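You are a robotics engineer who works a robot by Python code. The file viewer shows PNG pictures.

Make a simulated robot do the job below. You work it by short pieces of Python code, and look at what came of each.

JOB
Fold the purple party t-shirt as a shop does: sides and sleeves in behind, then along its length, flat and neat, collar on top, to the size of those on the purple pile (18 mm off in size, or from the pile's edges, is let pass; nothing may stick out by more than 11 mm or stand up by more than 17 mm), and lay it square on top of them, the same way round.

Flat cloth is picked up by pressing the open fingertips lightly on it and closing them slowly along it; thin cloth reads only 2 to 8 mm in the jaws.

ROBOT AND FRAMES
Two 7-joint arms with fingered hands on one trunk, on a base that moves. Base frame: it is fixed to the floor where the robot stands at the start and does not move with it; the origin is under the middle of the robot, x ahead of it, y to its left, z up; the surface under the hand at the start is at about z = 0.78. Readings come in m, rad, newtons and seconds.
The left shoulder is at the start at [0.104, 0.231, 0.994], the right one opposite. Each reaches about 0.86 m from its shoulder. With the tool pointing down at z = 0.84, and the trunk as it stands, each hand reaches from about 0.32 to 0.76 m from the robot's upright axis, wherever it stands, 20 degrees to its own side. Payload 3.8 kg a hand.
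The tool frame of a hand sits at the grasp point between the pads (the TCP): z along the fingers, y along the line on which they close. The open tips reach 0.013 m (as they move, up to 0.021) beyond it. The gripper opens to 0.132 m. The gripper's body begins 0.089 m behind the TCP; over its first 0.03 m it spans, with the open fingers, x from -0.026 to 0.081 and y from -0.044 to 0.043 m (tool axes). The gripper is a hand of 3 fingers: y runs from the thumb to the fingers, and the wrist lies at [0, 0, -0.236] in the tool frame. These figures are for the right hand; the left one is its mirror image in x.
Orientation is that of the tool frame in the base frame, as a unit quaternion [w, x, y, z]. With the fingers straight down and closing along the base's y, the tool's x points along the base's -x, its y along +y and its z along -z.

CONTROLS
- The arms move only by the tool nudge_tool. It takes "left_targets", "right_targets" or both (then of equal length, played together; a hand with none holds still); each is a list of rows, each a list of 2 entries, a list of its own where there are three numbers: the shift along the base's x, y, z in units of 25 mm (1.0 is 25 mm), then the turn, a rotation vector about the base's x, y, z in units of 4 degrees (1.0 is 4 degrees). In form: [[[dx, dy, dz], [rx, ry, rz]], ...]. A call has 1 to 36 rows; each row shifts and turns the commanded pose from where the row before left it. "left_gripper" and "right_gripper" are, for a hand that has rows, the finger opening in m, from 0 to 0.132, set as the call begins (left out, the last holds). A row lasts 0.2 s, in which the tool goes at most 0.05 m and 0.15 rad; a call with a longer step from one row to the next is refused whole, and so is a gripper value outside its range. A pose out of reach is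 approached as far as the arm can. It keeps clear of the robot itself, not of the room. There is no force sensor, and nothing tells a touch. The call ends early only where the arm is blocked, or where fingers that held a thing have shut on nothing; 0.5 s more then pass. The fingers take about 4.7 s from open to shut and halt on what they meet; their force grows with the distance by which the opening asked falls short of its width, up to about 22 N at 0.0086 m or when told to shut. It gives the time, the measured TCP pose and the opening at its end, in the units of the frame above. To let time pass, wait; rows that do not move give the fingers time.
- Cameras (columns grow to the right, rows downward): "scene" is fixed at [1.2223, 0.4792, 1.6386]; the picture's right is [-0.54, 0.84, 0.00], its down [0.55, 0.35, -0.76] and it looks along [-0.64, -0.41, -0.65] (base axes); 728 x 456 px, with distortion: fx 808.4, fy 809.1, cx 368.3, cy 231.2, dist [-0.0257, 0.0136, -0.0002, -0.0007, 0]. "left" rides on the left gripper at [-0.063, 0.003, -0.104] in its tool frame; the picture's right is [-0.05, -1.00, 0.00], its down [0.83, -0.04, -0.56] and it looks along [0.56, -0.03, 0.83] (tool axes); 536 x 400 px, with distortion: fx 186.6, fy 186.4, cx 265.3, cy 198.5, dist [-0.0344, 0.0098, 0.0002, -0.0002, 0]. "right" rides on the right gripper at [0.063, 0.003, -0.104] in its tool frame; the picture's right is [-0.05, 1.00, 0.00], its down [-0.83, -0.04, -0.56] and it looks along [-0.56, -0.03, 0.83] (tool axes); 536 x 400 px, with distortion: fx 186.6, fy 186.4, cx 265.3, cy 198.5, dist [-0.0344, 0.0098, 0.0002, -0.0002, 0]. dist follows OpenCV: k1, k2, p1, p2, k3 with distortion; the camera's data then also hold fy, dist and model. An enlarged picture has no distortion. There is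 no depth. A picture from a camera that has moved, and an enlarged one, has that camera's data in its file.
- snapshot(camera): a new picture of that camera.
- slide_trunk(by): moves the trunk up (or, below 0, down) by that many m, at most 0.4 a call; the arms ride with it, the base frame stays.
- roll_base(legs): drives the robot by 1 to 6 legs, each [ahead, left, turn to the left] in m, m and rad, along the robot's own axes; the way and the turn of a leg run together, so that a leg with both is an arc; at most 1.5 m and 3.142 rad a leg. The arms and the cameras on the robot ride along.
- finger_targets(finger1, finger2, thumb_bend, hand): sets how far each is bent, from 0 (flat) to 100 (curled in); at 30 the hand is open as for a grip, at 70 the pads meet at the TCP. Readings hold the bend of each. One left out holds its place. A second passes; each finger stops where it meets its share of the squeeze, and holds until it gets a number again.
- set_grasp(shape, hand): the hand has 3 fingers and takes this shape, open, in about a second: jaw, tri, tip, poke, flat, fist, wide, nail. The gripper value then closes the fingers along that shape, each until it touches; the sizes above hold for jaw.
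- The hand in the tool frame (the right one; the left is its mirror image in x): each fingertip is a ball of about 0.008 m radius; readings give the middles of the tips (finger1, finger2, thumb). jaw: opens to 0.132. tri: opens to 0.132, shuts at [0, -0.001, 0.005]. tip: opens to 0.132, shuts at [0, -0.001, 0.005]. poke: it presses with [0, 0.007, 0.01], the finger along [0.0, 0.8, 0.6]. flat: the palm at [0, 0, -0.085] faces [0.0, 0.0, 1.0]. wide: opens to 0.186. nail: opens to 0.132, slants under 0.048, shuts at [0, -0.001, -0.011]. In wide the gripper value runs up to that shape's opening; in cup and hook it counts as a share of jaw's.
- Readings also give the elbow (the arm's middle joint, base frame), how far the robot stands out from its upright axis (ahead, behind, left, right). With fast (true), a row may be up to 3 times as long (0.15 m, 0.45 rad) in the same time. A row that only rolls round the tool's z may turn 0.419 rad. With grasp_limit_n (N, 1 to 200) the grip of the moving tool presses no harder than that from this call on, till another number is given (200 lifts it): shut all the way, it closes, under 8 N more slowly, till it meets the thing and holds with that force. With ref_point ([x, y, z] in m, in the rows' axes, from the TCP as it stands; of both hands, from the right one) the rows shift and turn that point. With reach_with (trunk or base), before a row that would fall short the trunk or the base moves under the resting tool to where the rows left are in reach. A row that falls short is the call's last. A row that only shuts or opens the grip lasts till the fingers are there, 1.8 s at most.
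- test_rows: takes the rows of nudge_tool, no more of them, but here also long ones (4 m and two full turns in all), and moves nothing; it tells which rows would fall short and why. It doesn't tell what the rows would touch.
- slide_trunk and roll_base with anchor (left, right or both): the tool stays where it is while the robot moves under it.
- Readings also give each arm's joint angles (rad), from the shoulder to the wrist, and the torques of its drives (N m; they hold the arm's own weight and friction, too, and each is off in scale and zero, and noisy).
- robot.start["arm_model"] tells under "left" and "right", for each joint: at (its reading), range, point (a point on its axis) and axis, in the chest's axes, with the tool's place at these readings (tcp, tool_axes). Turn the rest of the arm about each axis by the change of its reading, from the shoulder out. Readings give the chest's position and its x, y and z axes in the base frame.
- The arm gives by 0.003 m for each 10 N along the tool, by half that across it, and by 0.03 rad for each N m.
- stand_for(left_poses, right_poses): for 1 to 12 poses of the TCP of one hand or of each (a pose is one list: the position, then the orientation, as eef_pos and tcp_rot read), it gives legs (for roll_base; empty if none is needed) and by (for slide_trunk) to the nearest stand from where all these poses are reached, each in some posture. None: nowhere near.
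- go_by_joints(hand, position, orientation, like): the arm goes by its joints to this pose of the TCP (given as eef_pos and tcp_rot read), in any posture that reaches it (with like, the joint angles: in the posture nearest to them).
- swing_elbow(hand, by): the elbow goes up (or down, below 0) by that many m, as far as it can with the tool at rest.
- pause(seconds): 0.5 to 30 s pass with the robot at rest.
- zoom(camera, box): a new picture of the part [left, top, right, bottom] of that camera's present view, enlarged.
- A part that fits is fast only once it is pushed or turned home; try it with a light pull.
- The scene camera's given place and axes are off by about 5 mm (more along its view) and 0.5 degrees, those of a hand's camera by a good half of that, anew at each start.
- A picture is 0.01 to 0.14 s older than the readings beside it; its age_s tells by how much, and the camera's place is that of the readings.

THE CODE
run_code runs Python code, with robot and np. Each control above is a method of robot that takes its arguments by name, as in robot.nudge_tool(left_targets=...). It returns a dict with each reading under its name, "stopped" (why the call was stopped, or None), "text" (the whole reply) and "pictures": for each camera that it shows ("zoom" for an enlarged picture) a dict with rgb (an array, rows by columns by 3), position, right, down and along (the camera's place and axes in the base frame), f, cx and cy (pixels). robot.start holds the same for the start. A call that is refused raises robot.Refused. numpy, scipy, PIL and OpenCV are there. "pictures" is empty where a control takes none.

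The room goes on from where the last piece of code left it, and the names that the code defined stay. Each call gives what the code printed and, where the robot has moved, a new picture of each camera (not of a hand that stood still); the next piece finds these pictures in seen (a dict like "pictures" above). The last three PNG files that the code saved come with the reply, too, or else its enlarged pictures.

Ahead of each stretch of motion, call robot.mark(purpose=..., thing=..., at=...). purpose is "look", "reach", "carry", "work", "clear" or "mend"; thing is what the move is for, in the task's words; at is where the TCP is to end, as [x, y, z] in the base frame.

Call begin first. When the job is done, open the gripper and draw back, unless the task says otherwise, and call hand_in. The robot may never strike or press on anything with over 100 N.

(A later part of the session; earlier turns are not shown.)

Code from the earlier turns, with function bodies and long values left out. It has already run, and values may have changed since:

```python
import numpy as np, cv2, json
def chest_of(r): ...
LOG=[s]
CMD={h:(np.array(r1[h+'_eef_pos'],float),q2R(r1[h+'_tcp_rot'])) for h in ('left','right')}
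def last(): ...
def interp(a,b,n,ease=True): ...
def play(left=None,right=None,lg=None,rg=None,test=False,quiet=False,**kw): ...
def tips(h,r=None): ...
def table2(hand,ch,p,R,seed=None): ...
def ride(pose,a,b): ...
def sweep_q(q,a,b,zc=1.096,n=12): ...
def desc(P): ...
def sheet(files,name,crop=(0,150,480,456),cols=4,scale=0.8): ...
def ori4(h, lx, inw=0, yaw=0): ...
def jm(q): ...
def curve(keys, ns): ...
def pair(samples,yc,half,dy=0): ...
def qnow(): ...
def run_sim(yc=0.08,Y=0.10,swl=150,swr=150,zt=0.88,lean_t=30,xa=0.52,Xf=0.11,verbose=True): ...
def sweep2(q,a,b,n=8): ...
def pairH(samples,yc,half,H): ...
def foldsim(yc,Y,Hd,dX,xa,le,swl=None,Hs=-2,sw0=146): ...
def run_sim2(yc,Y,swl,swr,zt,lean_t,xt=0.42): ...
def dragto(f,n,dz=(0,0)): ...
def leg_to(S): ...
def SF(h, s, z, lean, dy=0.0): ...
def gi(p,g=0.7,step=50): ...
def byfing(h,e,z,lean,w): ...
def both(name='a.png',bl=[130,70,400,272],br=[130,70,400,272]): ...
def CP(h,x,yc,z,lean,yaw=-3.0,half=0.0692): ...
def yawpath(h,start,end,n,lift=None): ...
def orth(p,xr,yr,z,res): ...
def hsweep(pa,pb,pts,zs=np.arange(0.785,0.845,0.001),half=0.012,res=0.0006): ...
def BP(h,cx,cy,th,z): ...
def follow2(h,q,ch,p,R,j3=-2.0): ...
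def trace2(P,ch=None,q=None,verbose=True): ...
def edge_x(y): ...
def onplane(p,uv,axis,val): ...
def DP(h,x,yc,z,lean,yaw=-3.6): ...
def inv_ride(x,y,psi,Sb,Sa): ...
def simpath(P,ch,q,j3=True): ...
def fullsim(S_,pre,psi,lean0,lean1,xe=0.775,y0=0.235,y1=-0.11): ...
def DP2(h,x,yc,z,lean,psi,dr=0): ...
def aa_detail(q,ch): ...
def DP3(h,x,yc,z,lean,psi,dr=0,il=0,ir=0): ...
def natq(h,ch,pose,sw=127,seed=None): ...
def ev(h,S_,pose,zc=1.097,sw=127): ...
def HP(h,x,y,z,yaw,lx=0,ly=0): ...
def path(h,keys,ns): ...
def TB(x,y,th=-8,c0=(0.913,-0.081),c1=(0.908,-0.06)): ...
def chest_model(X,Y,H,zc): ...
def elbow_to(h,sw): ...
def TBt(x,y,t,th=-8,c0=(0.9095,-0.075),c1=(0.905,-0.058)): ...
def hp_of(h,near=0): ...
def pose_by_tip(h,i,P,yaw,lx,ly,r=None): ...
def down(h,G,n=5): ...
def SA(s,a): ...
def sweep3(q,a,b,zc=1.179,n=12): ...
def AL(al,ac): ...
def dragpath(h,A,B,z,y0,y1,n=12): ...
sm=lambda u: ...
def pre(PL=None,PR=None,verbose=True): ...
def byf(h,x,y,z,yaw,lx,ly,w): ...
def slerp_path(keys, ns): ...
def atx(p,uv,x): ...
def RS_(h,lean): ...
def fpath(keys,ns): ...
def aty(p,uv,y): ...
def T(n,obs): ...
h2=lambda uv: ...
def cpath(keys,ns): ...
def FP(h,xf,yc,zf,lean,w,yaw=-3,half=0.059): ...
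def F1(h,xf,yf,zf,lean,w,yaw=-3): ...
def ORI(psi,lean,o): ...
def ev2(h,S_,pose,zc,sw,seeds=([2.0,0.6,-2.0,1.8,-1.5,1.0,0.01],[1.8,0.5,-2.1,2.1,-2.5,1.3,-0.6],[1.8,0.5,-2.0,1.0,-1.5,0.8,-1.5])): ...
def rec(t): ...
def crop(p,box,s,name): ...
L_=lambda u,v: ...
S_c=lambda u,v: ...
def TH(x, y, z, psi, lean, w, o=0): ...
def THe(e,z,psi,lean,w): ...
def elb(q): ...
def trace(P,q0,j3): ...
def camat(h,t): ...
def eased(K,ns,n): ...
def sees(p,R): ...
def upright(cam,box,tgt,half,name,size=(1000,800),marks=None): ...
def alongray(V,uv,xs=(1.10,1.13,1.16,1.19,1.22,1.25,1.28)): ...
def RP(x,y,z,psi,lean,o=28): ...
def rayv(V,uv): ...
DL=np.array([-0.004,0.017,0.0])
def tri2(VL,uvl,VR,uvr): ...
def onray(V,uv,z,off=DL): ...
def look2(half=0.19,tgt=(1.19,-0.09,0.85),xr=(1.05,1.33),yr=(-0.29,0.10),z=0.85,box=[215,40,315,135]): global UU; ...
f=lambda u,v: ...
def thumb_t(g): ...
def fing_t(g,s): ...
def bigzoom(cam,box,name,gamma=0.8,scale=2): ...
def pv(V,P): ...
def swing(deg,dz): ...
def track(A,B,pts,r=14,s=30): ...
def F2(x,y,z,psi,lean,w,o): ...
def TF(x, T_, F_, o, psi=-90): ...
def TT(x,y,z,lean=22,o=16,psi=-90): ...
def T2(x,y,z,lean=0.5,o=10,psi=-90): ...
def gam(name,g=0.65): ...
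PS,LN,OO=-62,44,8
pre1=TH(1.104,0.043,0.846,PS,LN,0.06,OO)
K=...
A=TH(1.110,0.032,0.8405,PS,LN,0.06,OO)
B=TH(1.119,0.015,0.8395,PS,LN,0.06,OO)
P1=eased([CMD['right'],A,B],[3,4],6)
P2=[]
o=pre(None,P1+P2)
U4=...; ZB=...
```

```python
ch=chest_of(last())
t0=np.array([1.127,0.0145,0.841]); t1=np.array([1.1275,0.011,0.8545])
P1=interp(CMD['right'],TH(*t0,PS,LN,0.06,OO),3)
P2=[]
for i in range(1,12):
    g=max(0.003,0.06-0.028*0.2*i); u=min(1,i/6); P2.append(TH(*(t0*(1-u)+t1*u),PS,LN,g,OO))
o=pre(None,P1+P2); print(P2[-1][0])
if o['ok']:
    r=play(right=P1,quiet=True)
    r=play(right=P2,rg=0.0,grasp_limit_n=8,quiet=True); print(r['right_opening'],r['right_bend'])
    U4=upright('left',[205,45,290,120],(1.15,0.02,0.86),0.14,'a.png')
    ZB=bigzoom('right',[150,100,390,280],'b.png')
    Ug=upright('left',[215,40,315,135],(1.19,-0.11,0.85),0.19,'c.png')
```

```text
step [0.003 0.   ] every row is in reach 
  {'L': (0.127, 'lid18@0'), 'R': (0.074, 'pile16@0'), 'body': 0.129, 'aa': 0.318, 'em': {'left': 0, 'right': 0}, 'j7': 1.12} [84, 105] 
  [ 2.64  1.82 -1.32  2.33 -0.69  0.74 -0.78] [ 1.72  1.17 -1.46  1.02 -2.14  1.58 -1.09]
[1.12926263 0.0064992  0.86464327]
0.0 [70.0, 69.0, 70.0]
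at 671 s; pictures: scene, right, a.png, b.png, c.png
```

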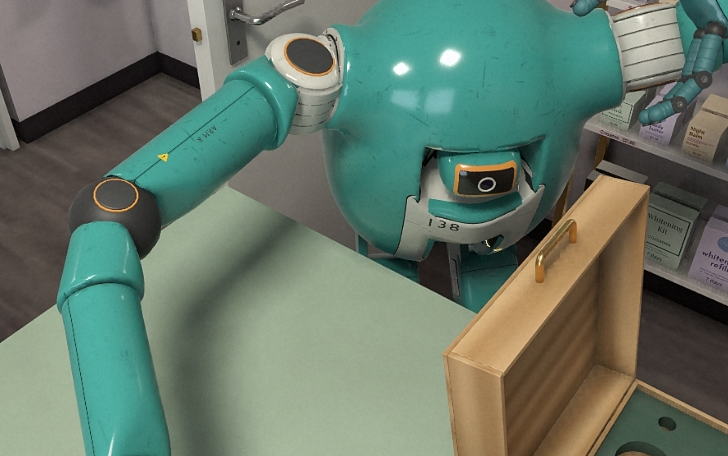

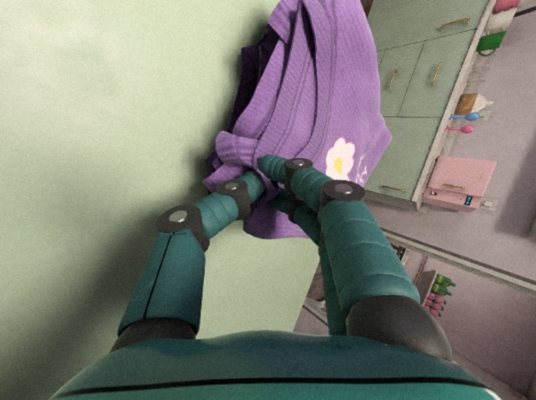

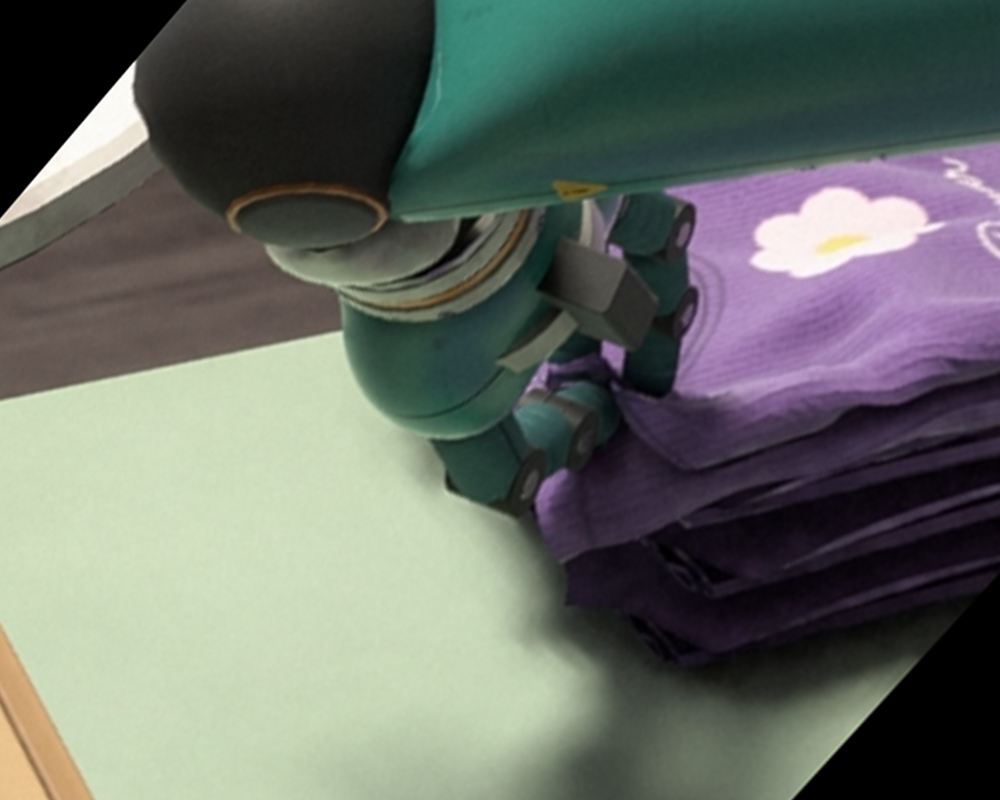

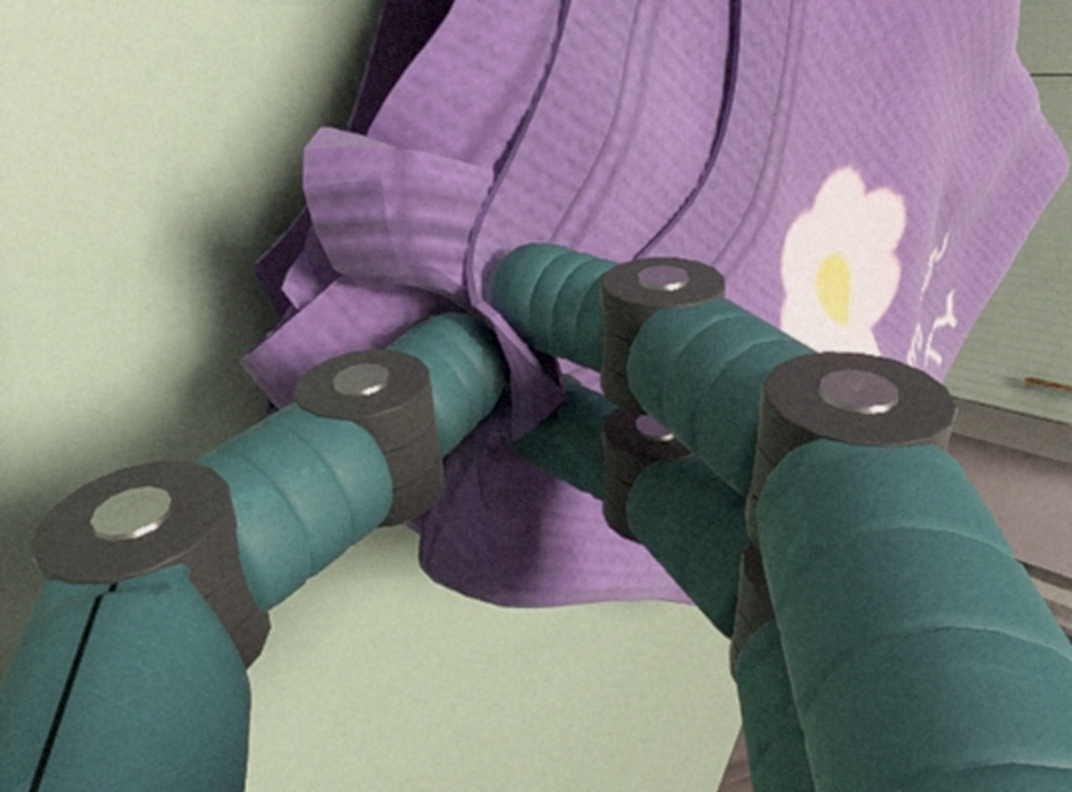

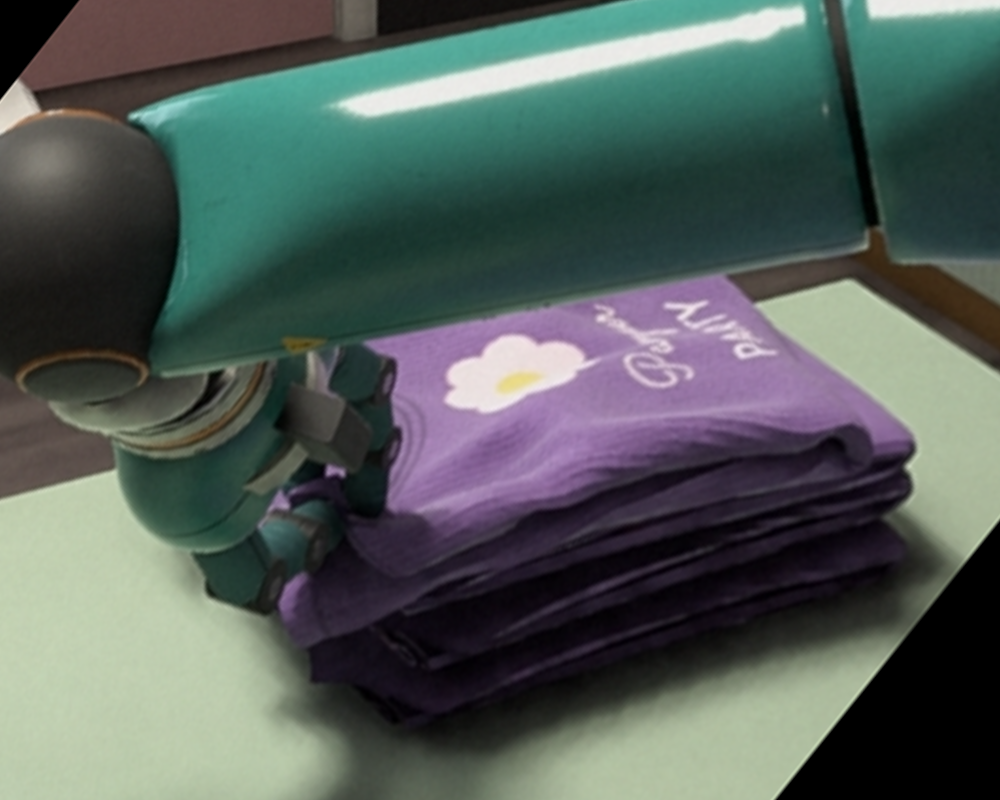

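```python
p0,R0=CMD['right']
P1=interp(CMD['right'],(p0+[0.001,0.010,0.010],R0),5)
robot.mark(purpose='mend',thing='purple party t-shirt, draw the upper half over the hem',at=(p0+[0.005,0.035,0.004]).round(3).tolist())
r=play(right=P1,quiet=True); print(r['right_opening'],r['right_bend'])
U4=upright('left',[205,45,290,120],(1.15,0.02,0.86),0.14,'a.png'); gam('a.png')
ZB=bigzoom('right',[150,100,390,280],'b.png')
UU=upright('left',[215,40,315,135],(1.19,-0.11,0.85),0.19,'c.png')
PTS4=dict(near_fold=(865,440),P=(660,372),PARTY=(755,345),flower=(500,375),pile1_fold=(908,448),pile1_sh=(425,612),pile2_sh=(420,662))
print(track(Ug,UU,PTS4,s=35))
```

```text
0.0 [71.0, 70.0, 70.0]
{'near_fold': (-9, 10, 0.93), 'P': (-10, 7, 0.97), 'PARTY': (-8, 9, 0.95), 'flower': (-10, 8, 0.97), 'pile1_fold': (0, 0, 1.0), 'pile1_sh': (18, -35, 0.87), 'pile2_sh': (0, 0, 0.97)}
at 673 s; pictures: scene, right, a.png, b.png, c.png
```

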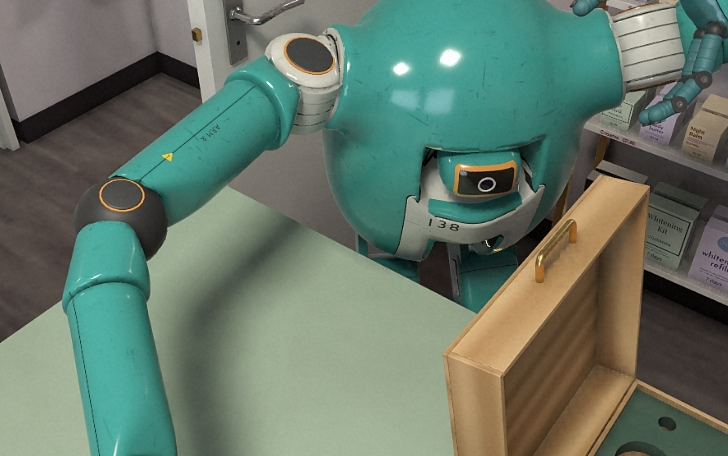

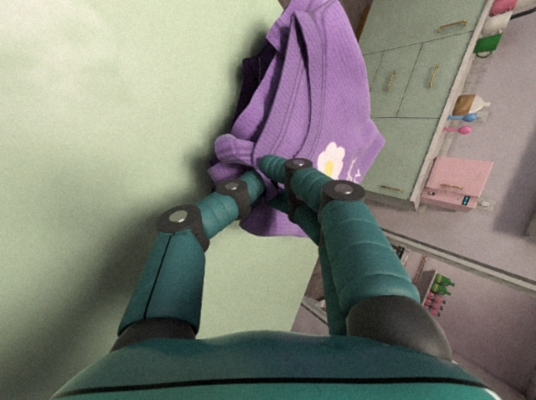

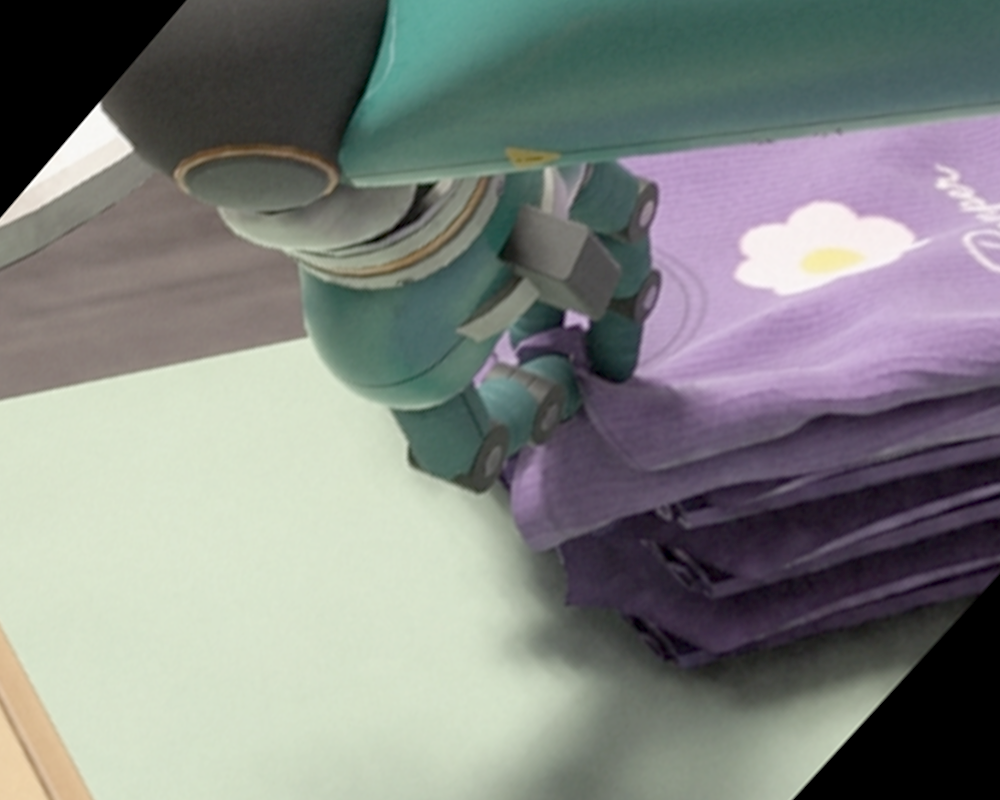

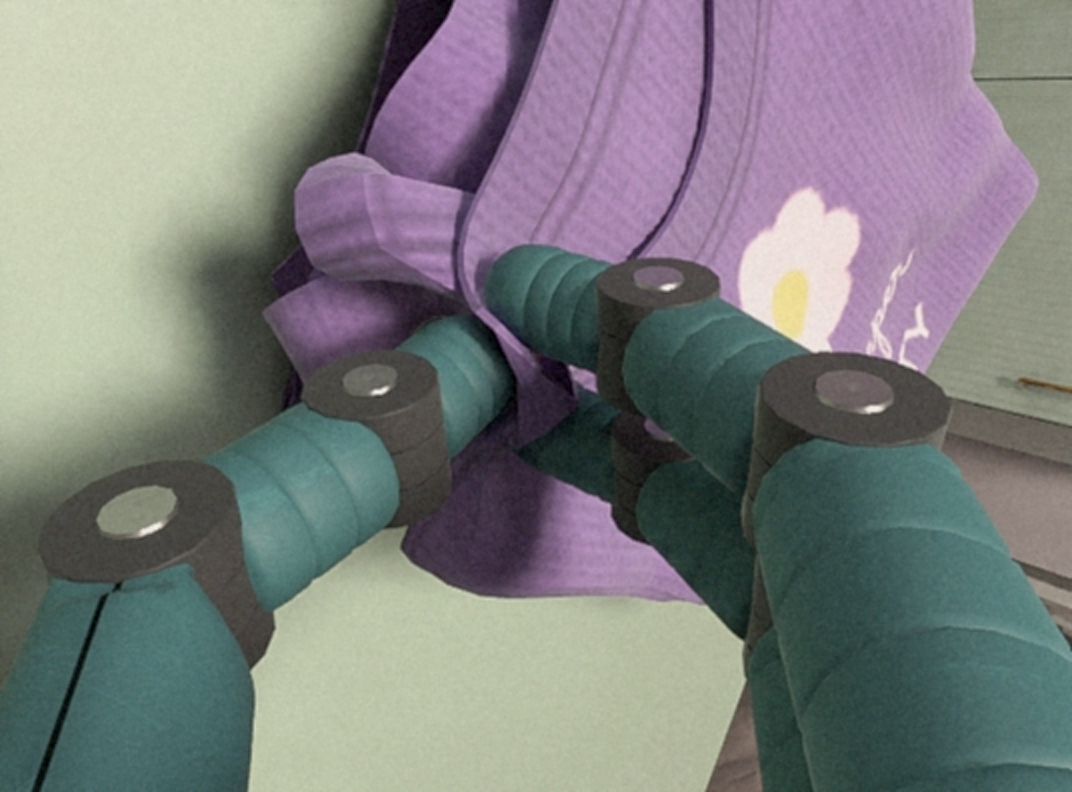

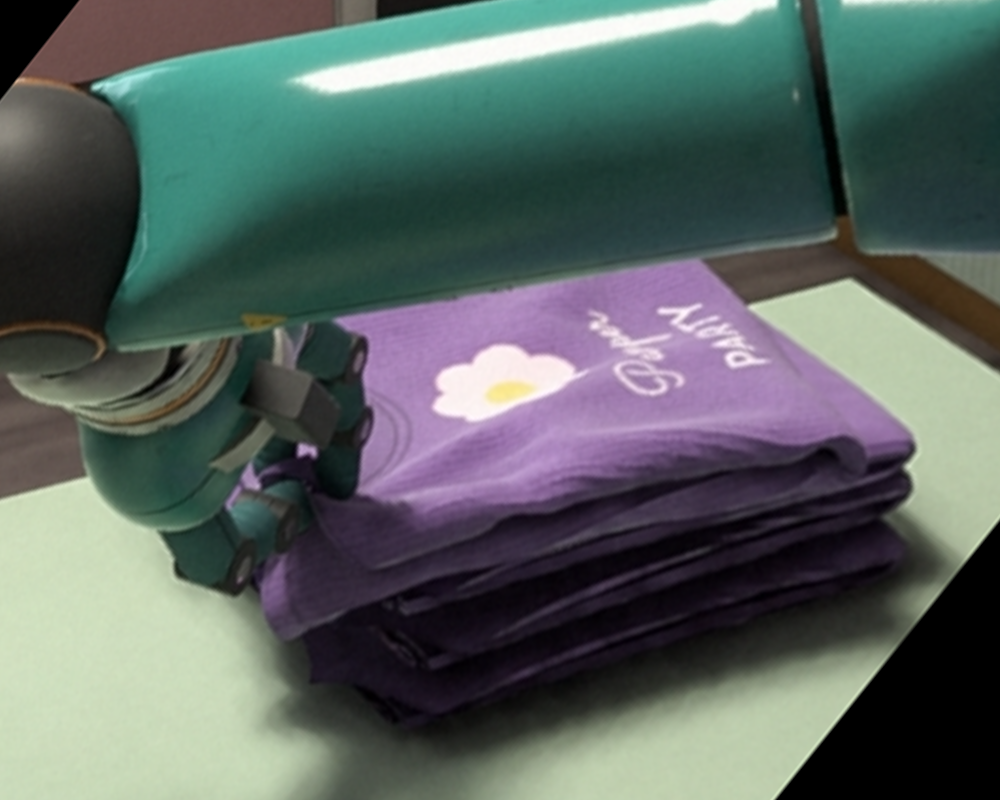

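```python
r=robot.finger_targets(finger1=58,hand='right'); LOG.append(r); print(r['stopped'],r['right_bend'],r['right_opening'],np.round(r['right_fingertips'],4).tolist())
U4=upright('left',[205,45,290,120],(1.15,0.02,0.86),0.14,'a.png'); gam('a.png')
ZB=bigzoom('right',[150,100,390,280],'b.png')
```

```text
None [66.0, 70.0, 70.0] 0.0084 [[0.0124, 0.015, 0.0064], [-0.0112, 0.0063, 0.0061], [0.0002, -0.0043, 0.0042]]
at 674 s; pictures: scene, right, a.png, b.png
```

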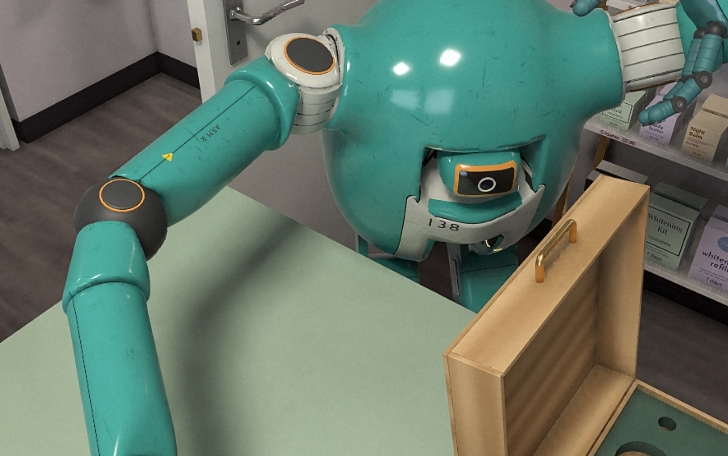

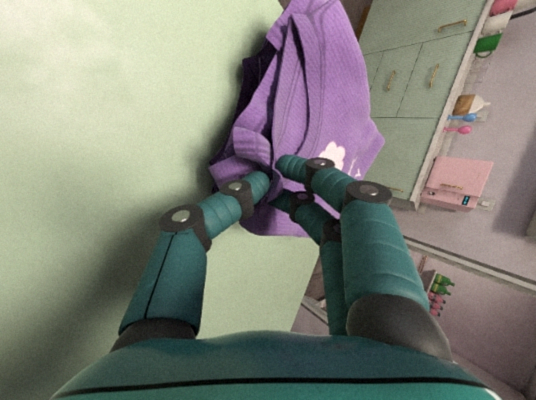

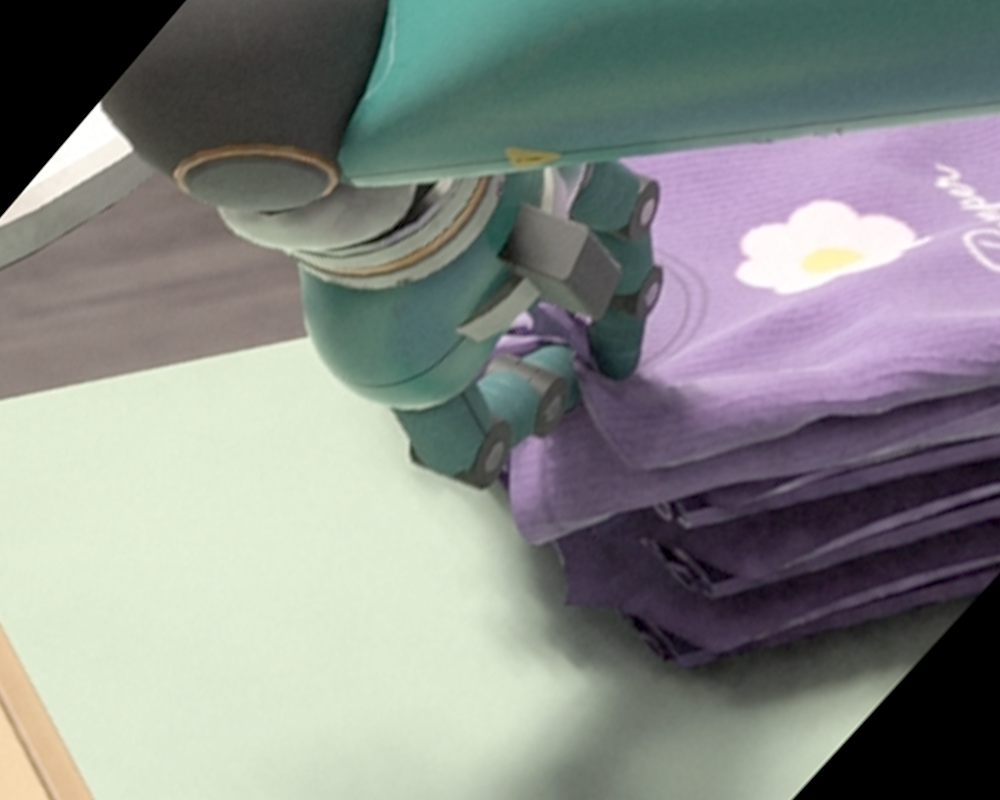

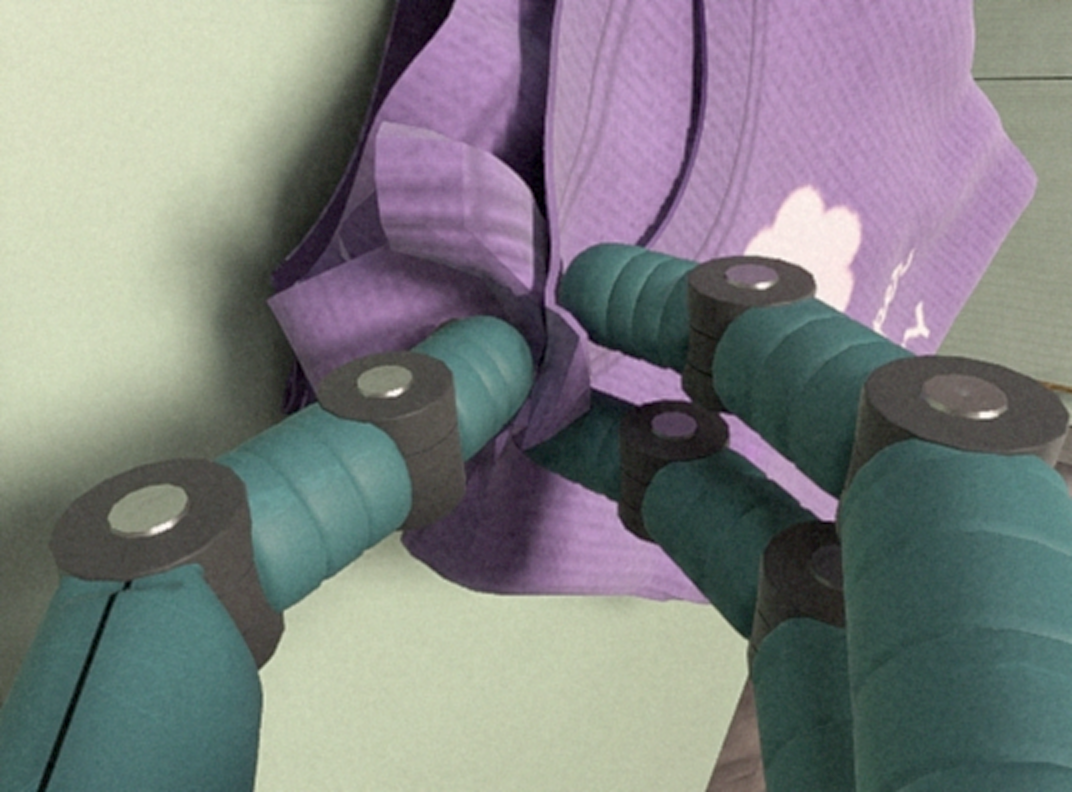

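```python
ch=chest_of(last())
T0=tips('right')[2]; print(T0)
P1=[]; N=10
for i in range(1,N+1):
    g=min(0.05,0.004+0.028*0.2*i); u=max(0,(i-1.5)/(N-1.5)); u=u*u*(3-2*u)
    P1.append(TH(*(T0+np.array([-0.012,0.036,-0.008])*u+np.array([0,0.002,-0.002])*min(1,i/2)),PS,LN,g,OO))
o=pre(None,P1)
if o['ok']:
    robot.mark(purpose='mend',thing='purple party t-shirt, free the hem flap',at=P1[-1][0].round(3).tolist())
    r=play(right=P1,rg=0.05,quiet=True); print(r['right_opening'],r['right_bend'],tips('right').round(4))
    U4=upright('left',[205,45,290,120],(1.15,0.02,0.86),0.14,'a.png'); gam('a.png')
    ZB=bigzoom('right',[150,100,390,280],'b.png')
```

```text
[1.13021104 0.01807058 0.86944424]
step [0.008 0.   ] every row is in reach 
  {'L': (0.127, 'lid18@0'), 'R': (0.089, 'unit13@9'), 'body': 0.13, 'aa': 0.318, 'em': {'left': 0, 'right': 0}, 'j7': 1.13} [84, 103] 
  [ 2.64  1.82 -1.32  2.33 -0.69  0.74 -0.78] [ 1.78  1.1  -1.45  0.94 -2.15  1.62 -1.12]
0.0506 [55.0, 55.0, 54.0] [[1.1495 0.0209 0.9063]
 [1.1301 0.0079 0.9043]
 [1.1174 0.0571 0.8593]]
at 676 s; pictures: scene, right, a.png, b.png
```

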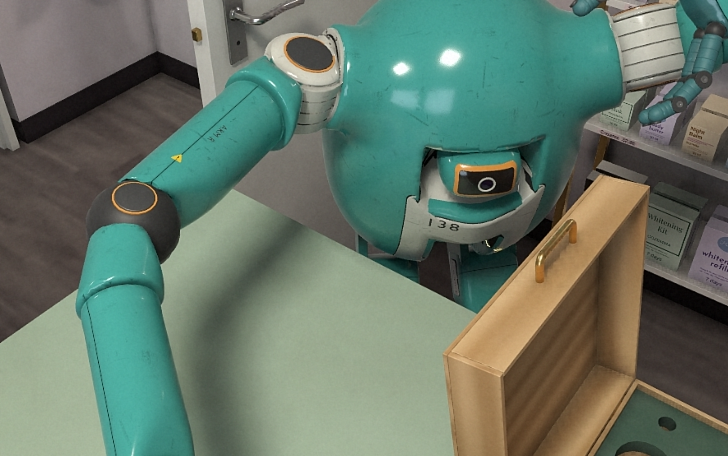

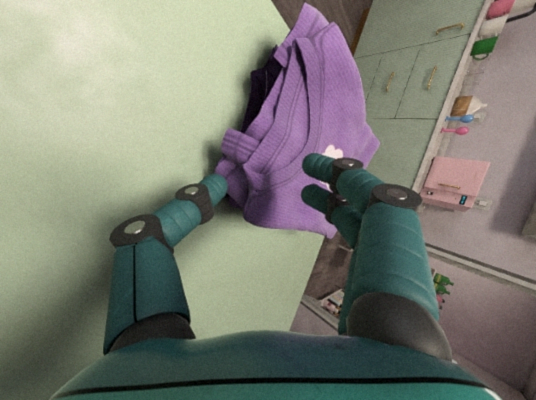

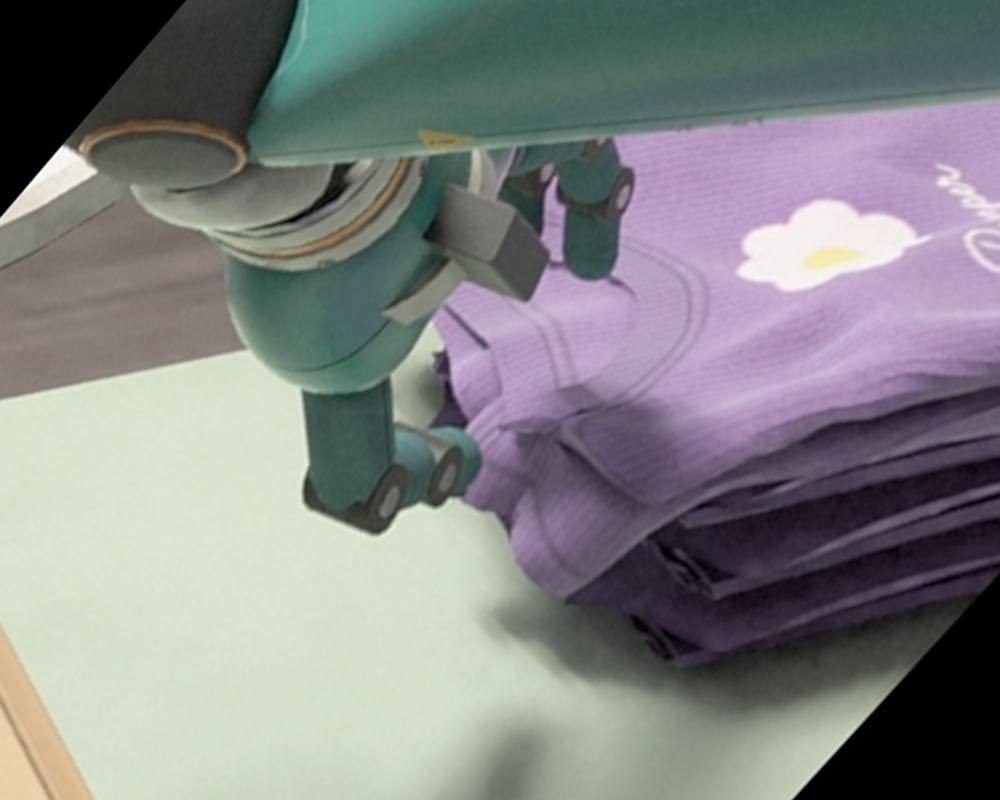

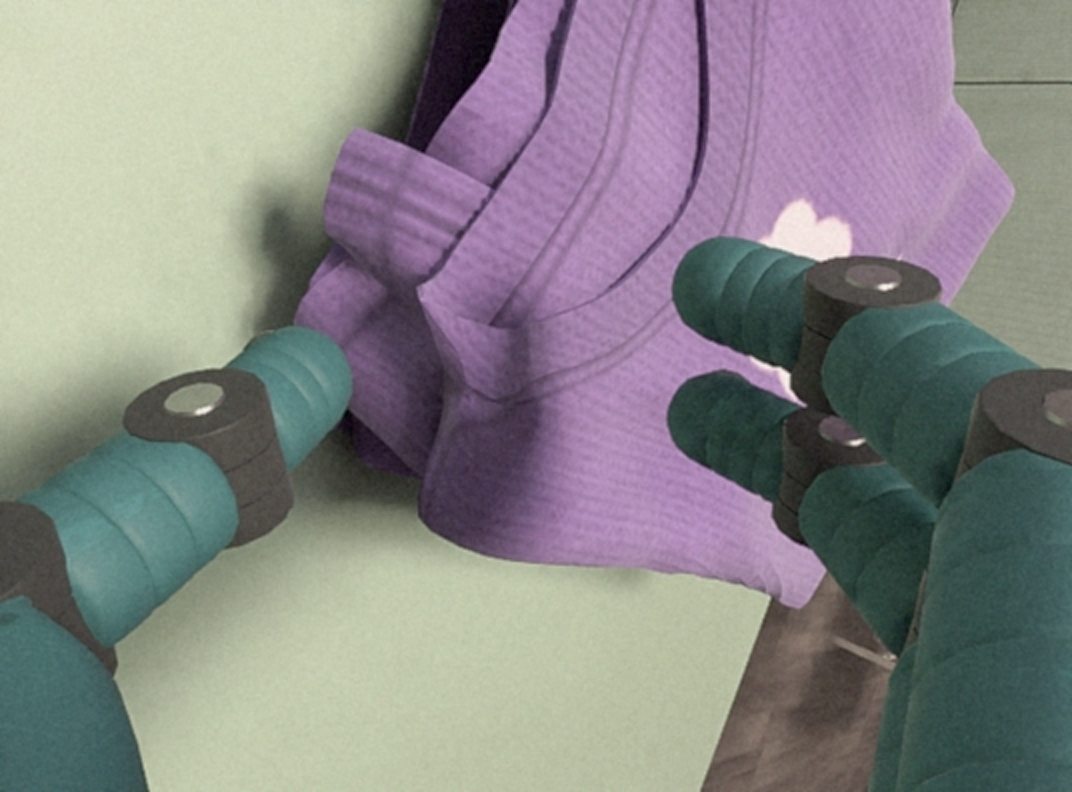

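```python
print('tip',tri2(U4,(500,428),ZB,(418,288)))
print('seam end',tri2(U4,(556,432),ZB,(446,378)))
print('corner',tri2(U4,(650,503),ZB,(425,522)))
print('thumb',tri2(U4,(452,457),ZB,(298,383)),tips('right')[2].round(4))
print('trough end',tri2(U4,(506,527),ZB,(340,248)))
print('hem bulge',tri2(U4,(513,552),ZB,(298,310)))
print('flap crest end',tri2(U4,(466,500),ZB,(324,215)))
U6=upright('left',[222,68,256,102],(1.125,0.015,0.845),0.05,'a.png'); gam('a.png')
ZC=bigzoom('right',[205,120,295,230],'b.png',0.7)
```

```text
tip (array([1.139, 0.04 , 0.857]), 0.0013)
seam end (array([1.125, 0.03 , 0.86 ]), 0.0009)
corner (array([1.094, 0.017, 0.851]), 0.0015)
thumb (array([1.119, 0.064, 0.865]), 0.002) [1.1174 0.0571 0.8593]
trough end (array([1.143, 0.035, 0.82 ]), 0.0022)
hem bulge (array([1.128, 0.041, 0.822]), 0.0016)
flap crest end (array([1.147, 0.046, 0.83 ]), 0.0018)
at 676 s; pictures: a.png, b.png
```

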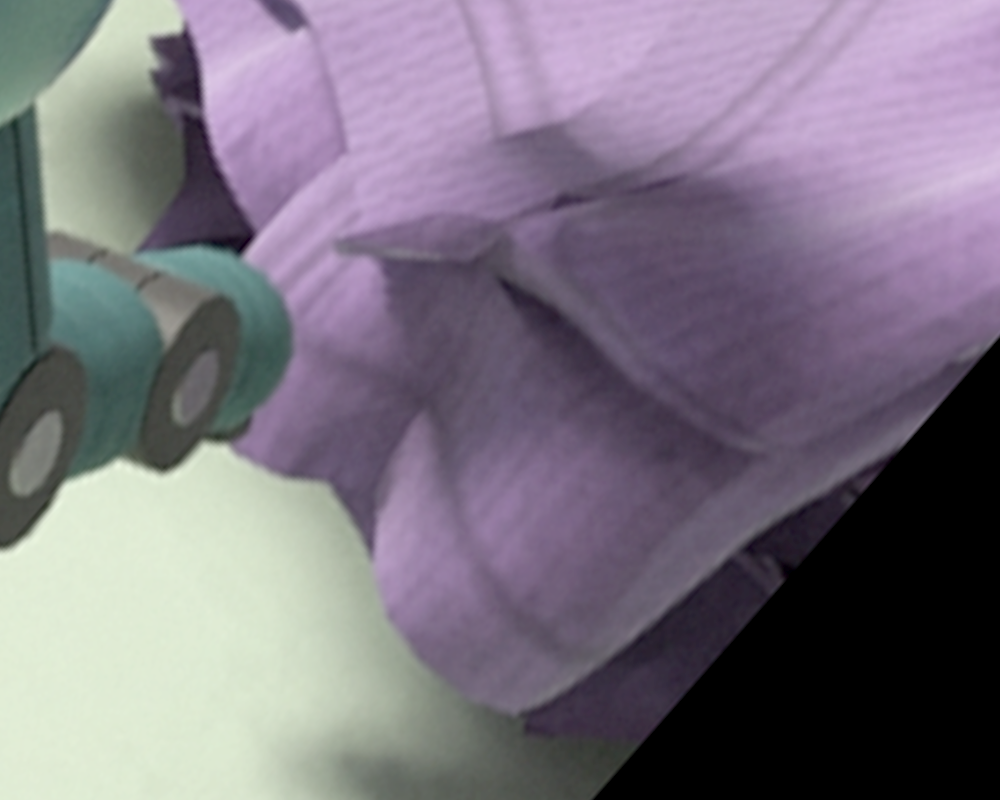

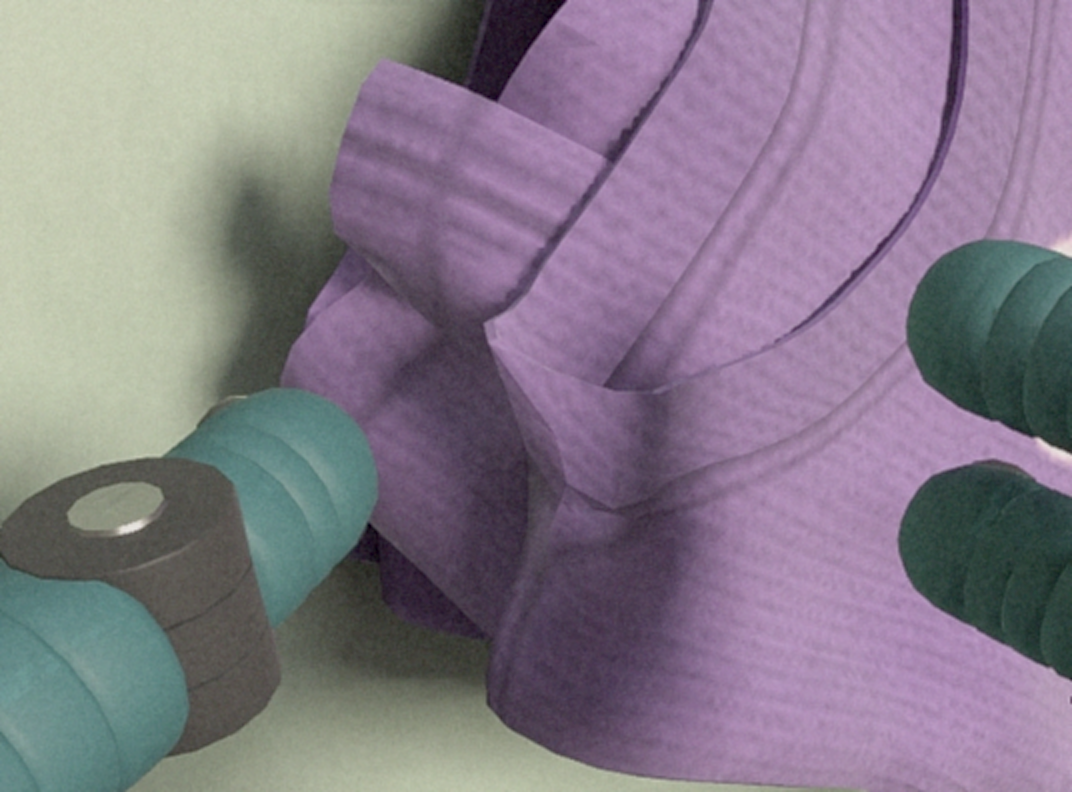

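```python
ch=chest_of(last())
t0=np.array([1.130,0.0275,0.8462]); t1=np.array([1.131,0.025,0.859])
P1=eased([CMD['right'],TH(1.124,0.043,0.8455,PS,LN,0.05,OO),TH(*t0,PS,LN,0.05,OO)],[3,3],6)
P2=[]
for i in range(1,11):
    g=max(0.002,0.05-0.028*0.2*i); u=min(1,i/4); P2.append(TH(*(t0*(1-u)+t1*u),PS,LN,g,OO))
o=pre(None,P1+P2); print(P2[-1][0])
if o['ok']:
    robot.mark(purpose='mend',thing='purple party t-shirt, collar point of the upper half',at=P2[-1][0].round(3).tolist())
    r=play(right=P1,quiet=True)
    r=play(right=P2,rg=0.0,grasp_limit_n=8,quiet=True); print(r['right_opening'],r['right_bend'])
    U4=upright('left',[205,45,290,120],(1.15,0.02,0.86),0.14,'a.png'); gam('a.png')
    ZB=bigzoom('right',[150,100,390,280],'b.png')
    Ug=upright('left',[215,40,315,135],(1.19,-0.11,0.85),0.19,'c.png')
```

```text
step [0.009 0.   ] every row is in reach 
  {'L': (0.127, 'lid18@0'), 'R': (0.083, 'pile16@5'), 'body': 0.13, 'aa': 0.318, 'em': {'left': 0, 'right': 0}, 'j7': 1.14} [84, 105] 
  [ 2.64  1.82 -1.32  2.33 -0.69  0.74 -0.78] [ 1.74  1.12 -1.46  0.95 -2.15  1.58 -1.11]
[1.13259377 0.02081677 0.86879594]
0.0 [71.0, 70.0, 70.0]
at 681 s; pictures: scene, right, a.png, b.png, c.png
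```

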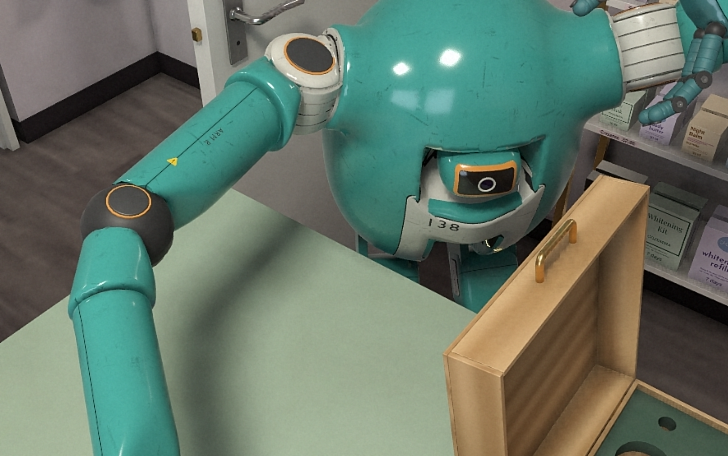

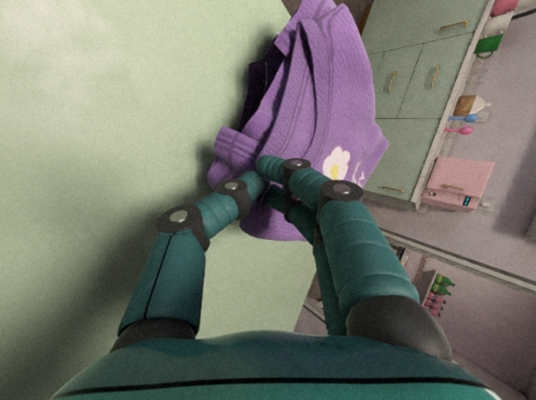

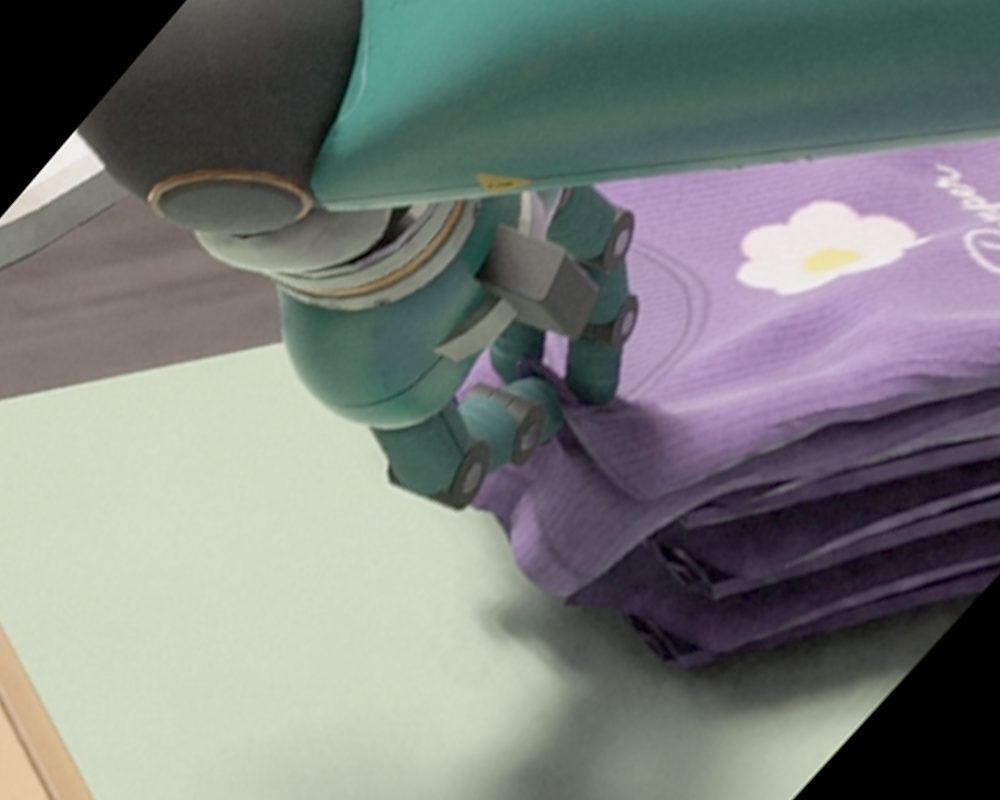

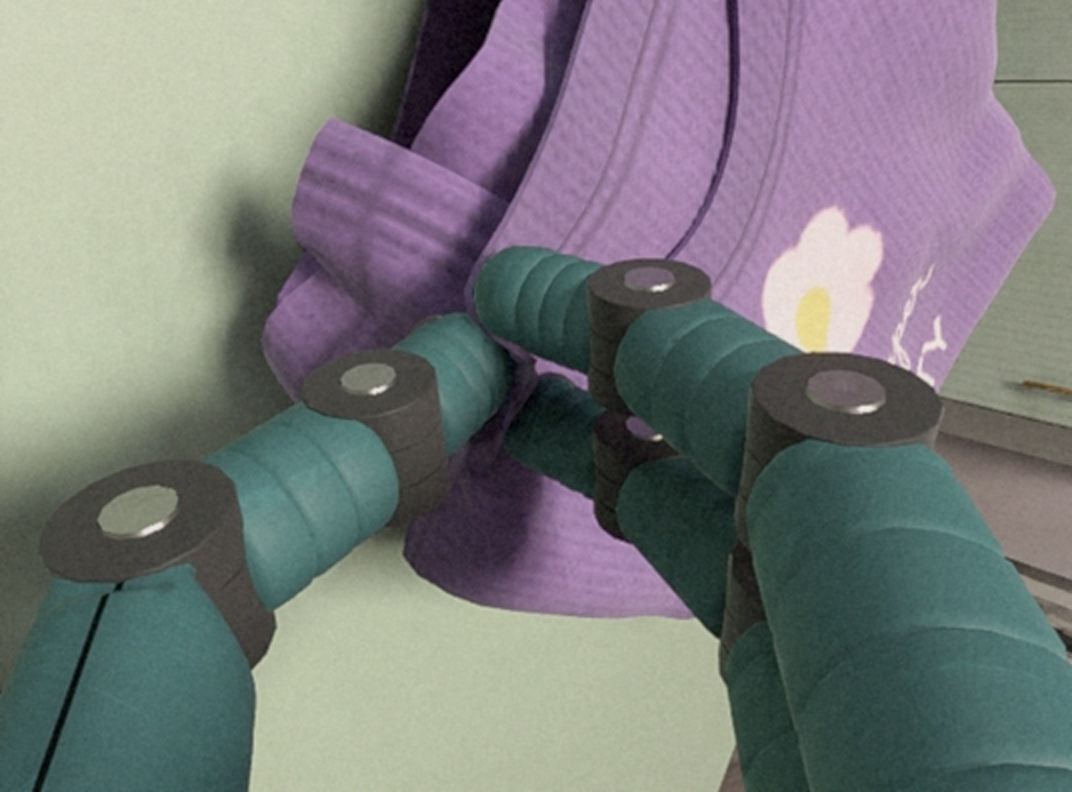

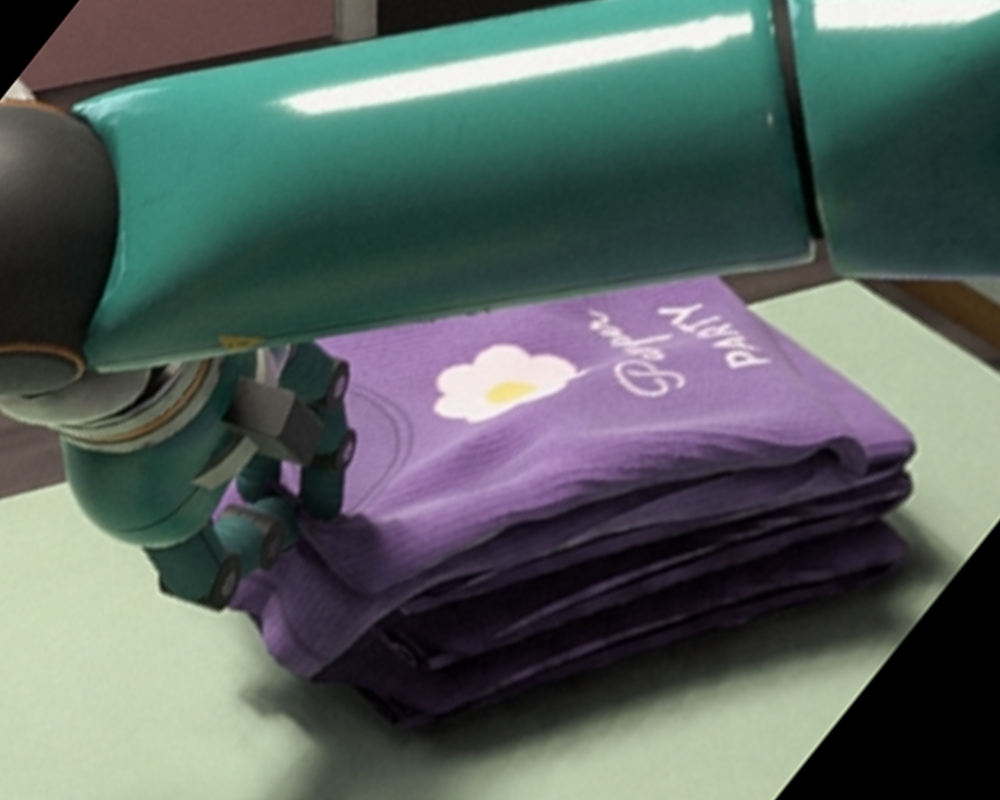

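```python
ch=chest_of(last())
p0,R0=CMD['right']; U4a=U4
ZCa=bigzoom('right',[230,0,370,105],None)
P1=interp(CMD['right'],(p0+[0.003,0.015,0.001],R0),6)
o=pre(None,P1+[(p0+[0.006,0.03,0.001],R0)])
if o['ok']:
    robot.mark(purpose='mend',thing='purple party t-shirt, draw the upper half over the hem',at=(p0+[0.005,0.028,0.001]).round(3).tolist())
    r=play(right=P1,quiet=True); print(r['right_opening'],r['right_bend'])
    U4=upright('left',[205,45,290,120],(1.15,0.02,0.86),0.14,'a.png'); gam('a.png')
    ZB=bigzoom('right',[170,0,450,245],'b.png')
    UU=upright('left',[215,40,315,135],(1.19,-0.11,0.85),0.19,'c.png')
    PTS4=dict(near_fold=(855,450),P=(650,378),PARTY=(745,355),flower=(490,385),pile1_fold=(908,448),hem=(305,668),sh=(372,592))
    print(track(Ug,UU,PTS4,s=45))
```

```text
step [0.015 0.   ] every row is in reach 
  {'L': (0.127, 'lid18@0'), 'R': (0.074, 'unit13@6'), 'body': 0.13, 'aa': 0.318, 'em': {'left': 0, 'right': 0}, 'j7': 1.17} [84, 104] 
  [ 2.64  1.82 -1.32  2.33 -0.69  0.74 -0.78] [ 1.77  1.   -1.46  0.77 -2.15  1.56 -1.17]
0.0 [71.0, 71.0, 70.0]
{'near_fold': (-7, 1, 0.97), 'P': (-24, 7, 0.9), 'PARTY': (-23, 12, 0.66), 'flower': (-24, 0, 0.94), 'pile1_fold': (0, 0, 1.0), 'hem': (0, 0, 0.98), 'sh': (-25, -29, 0.73)}
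at 684 s; pictures: scene, right, a.png, b.png, c.png
```

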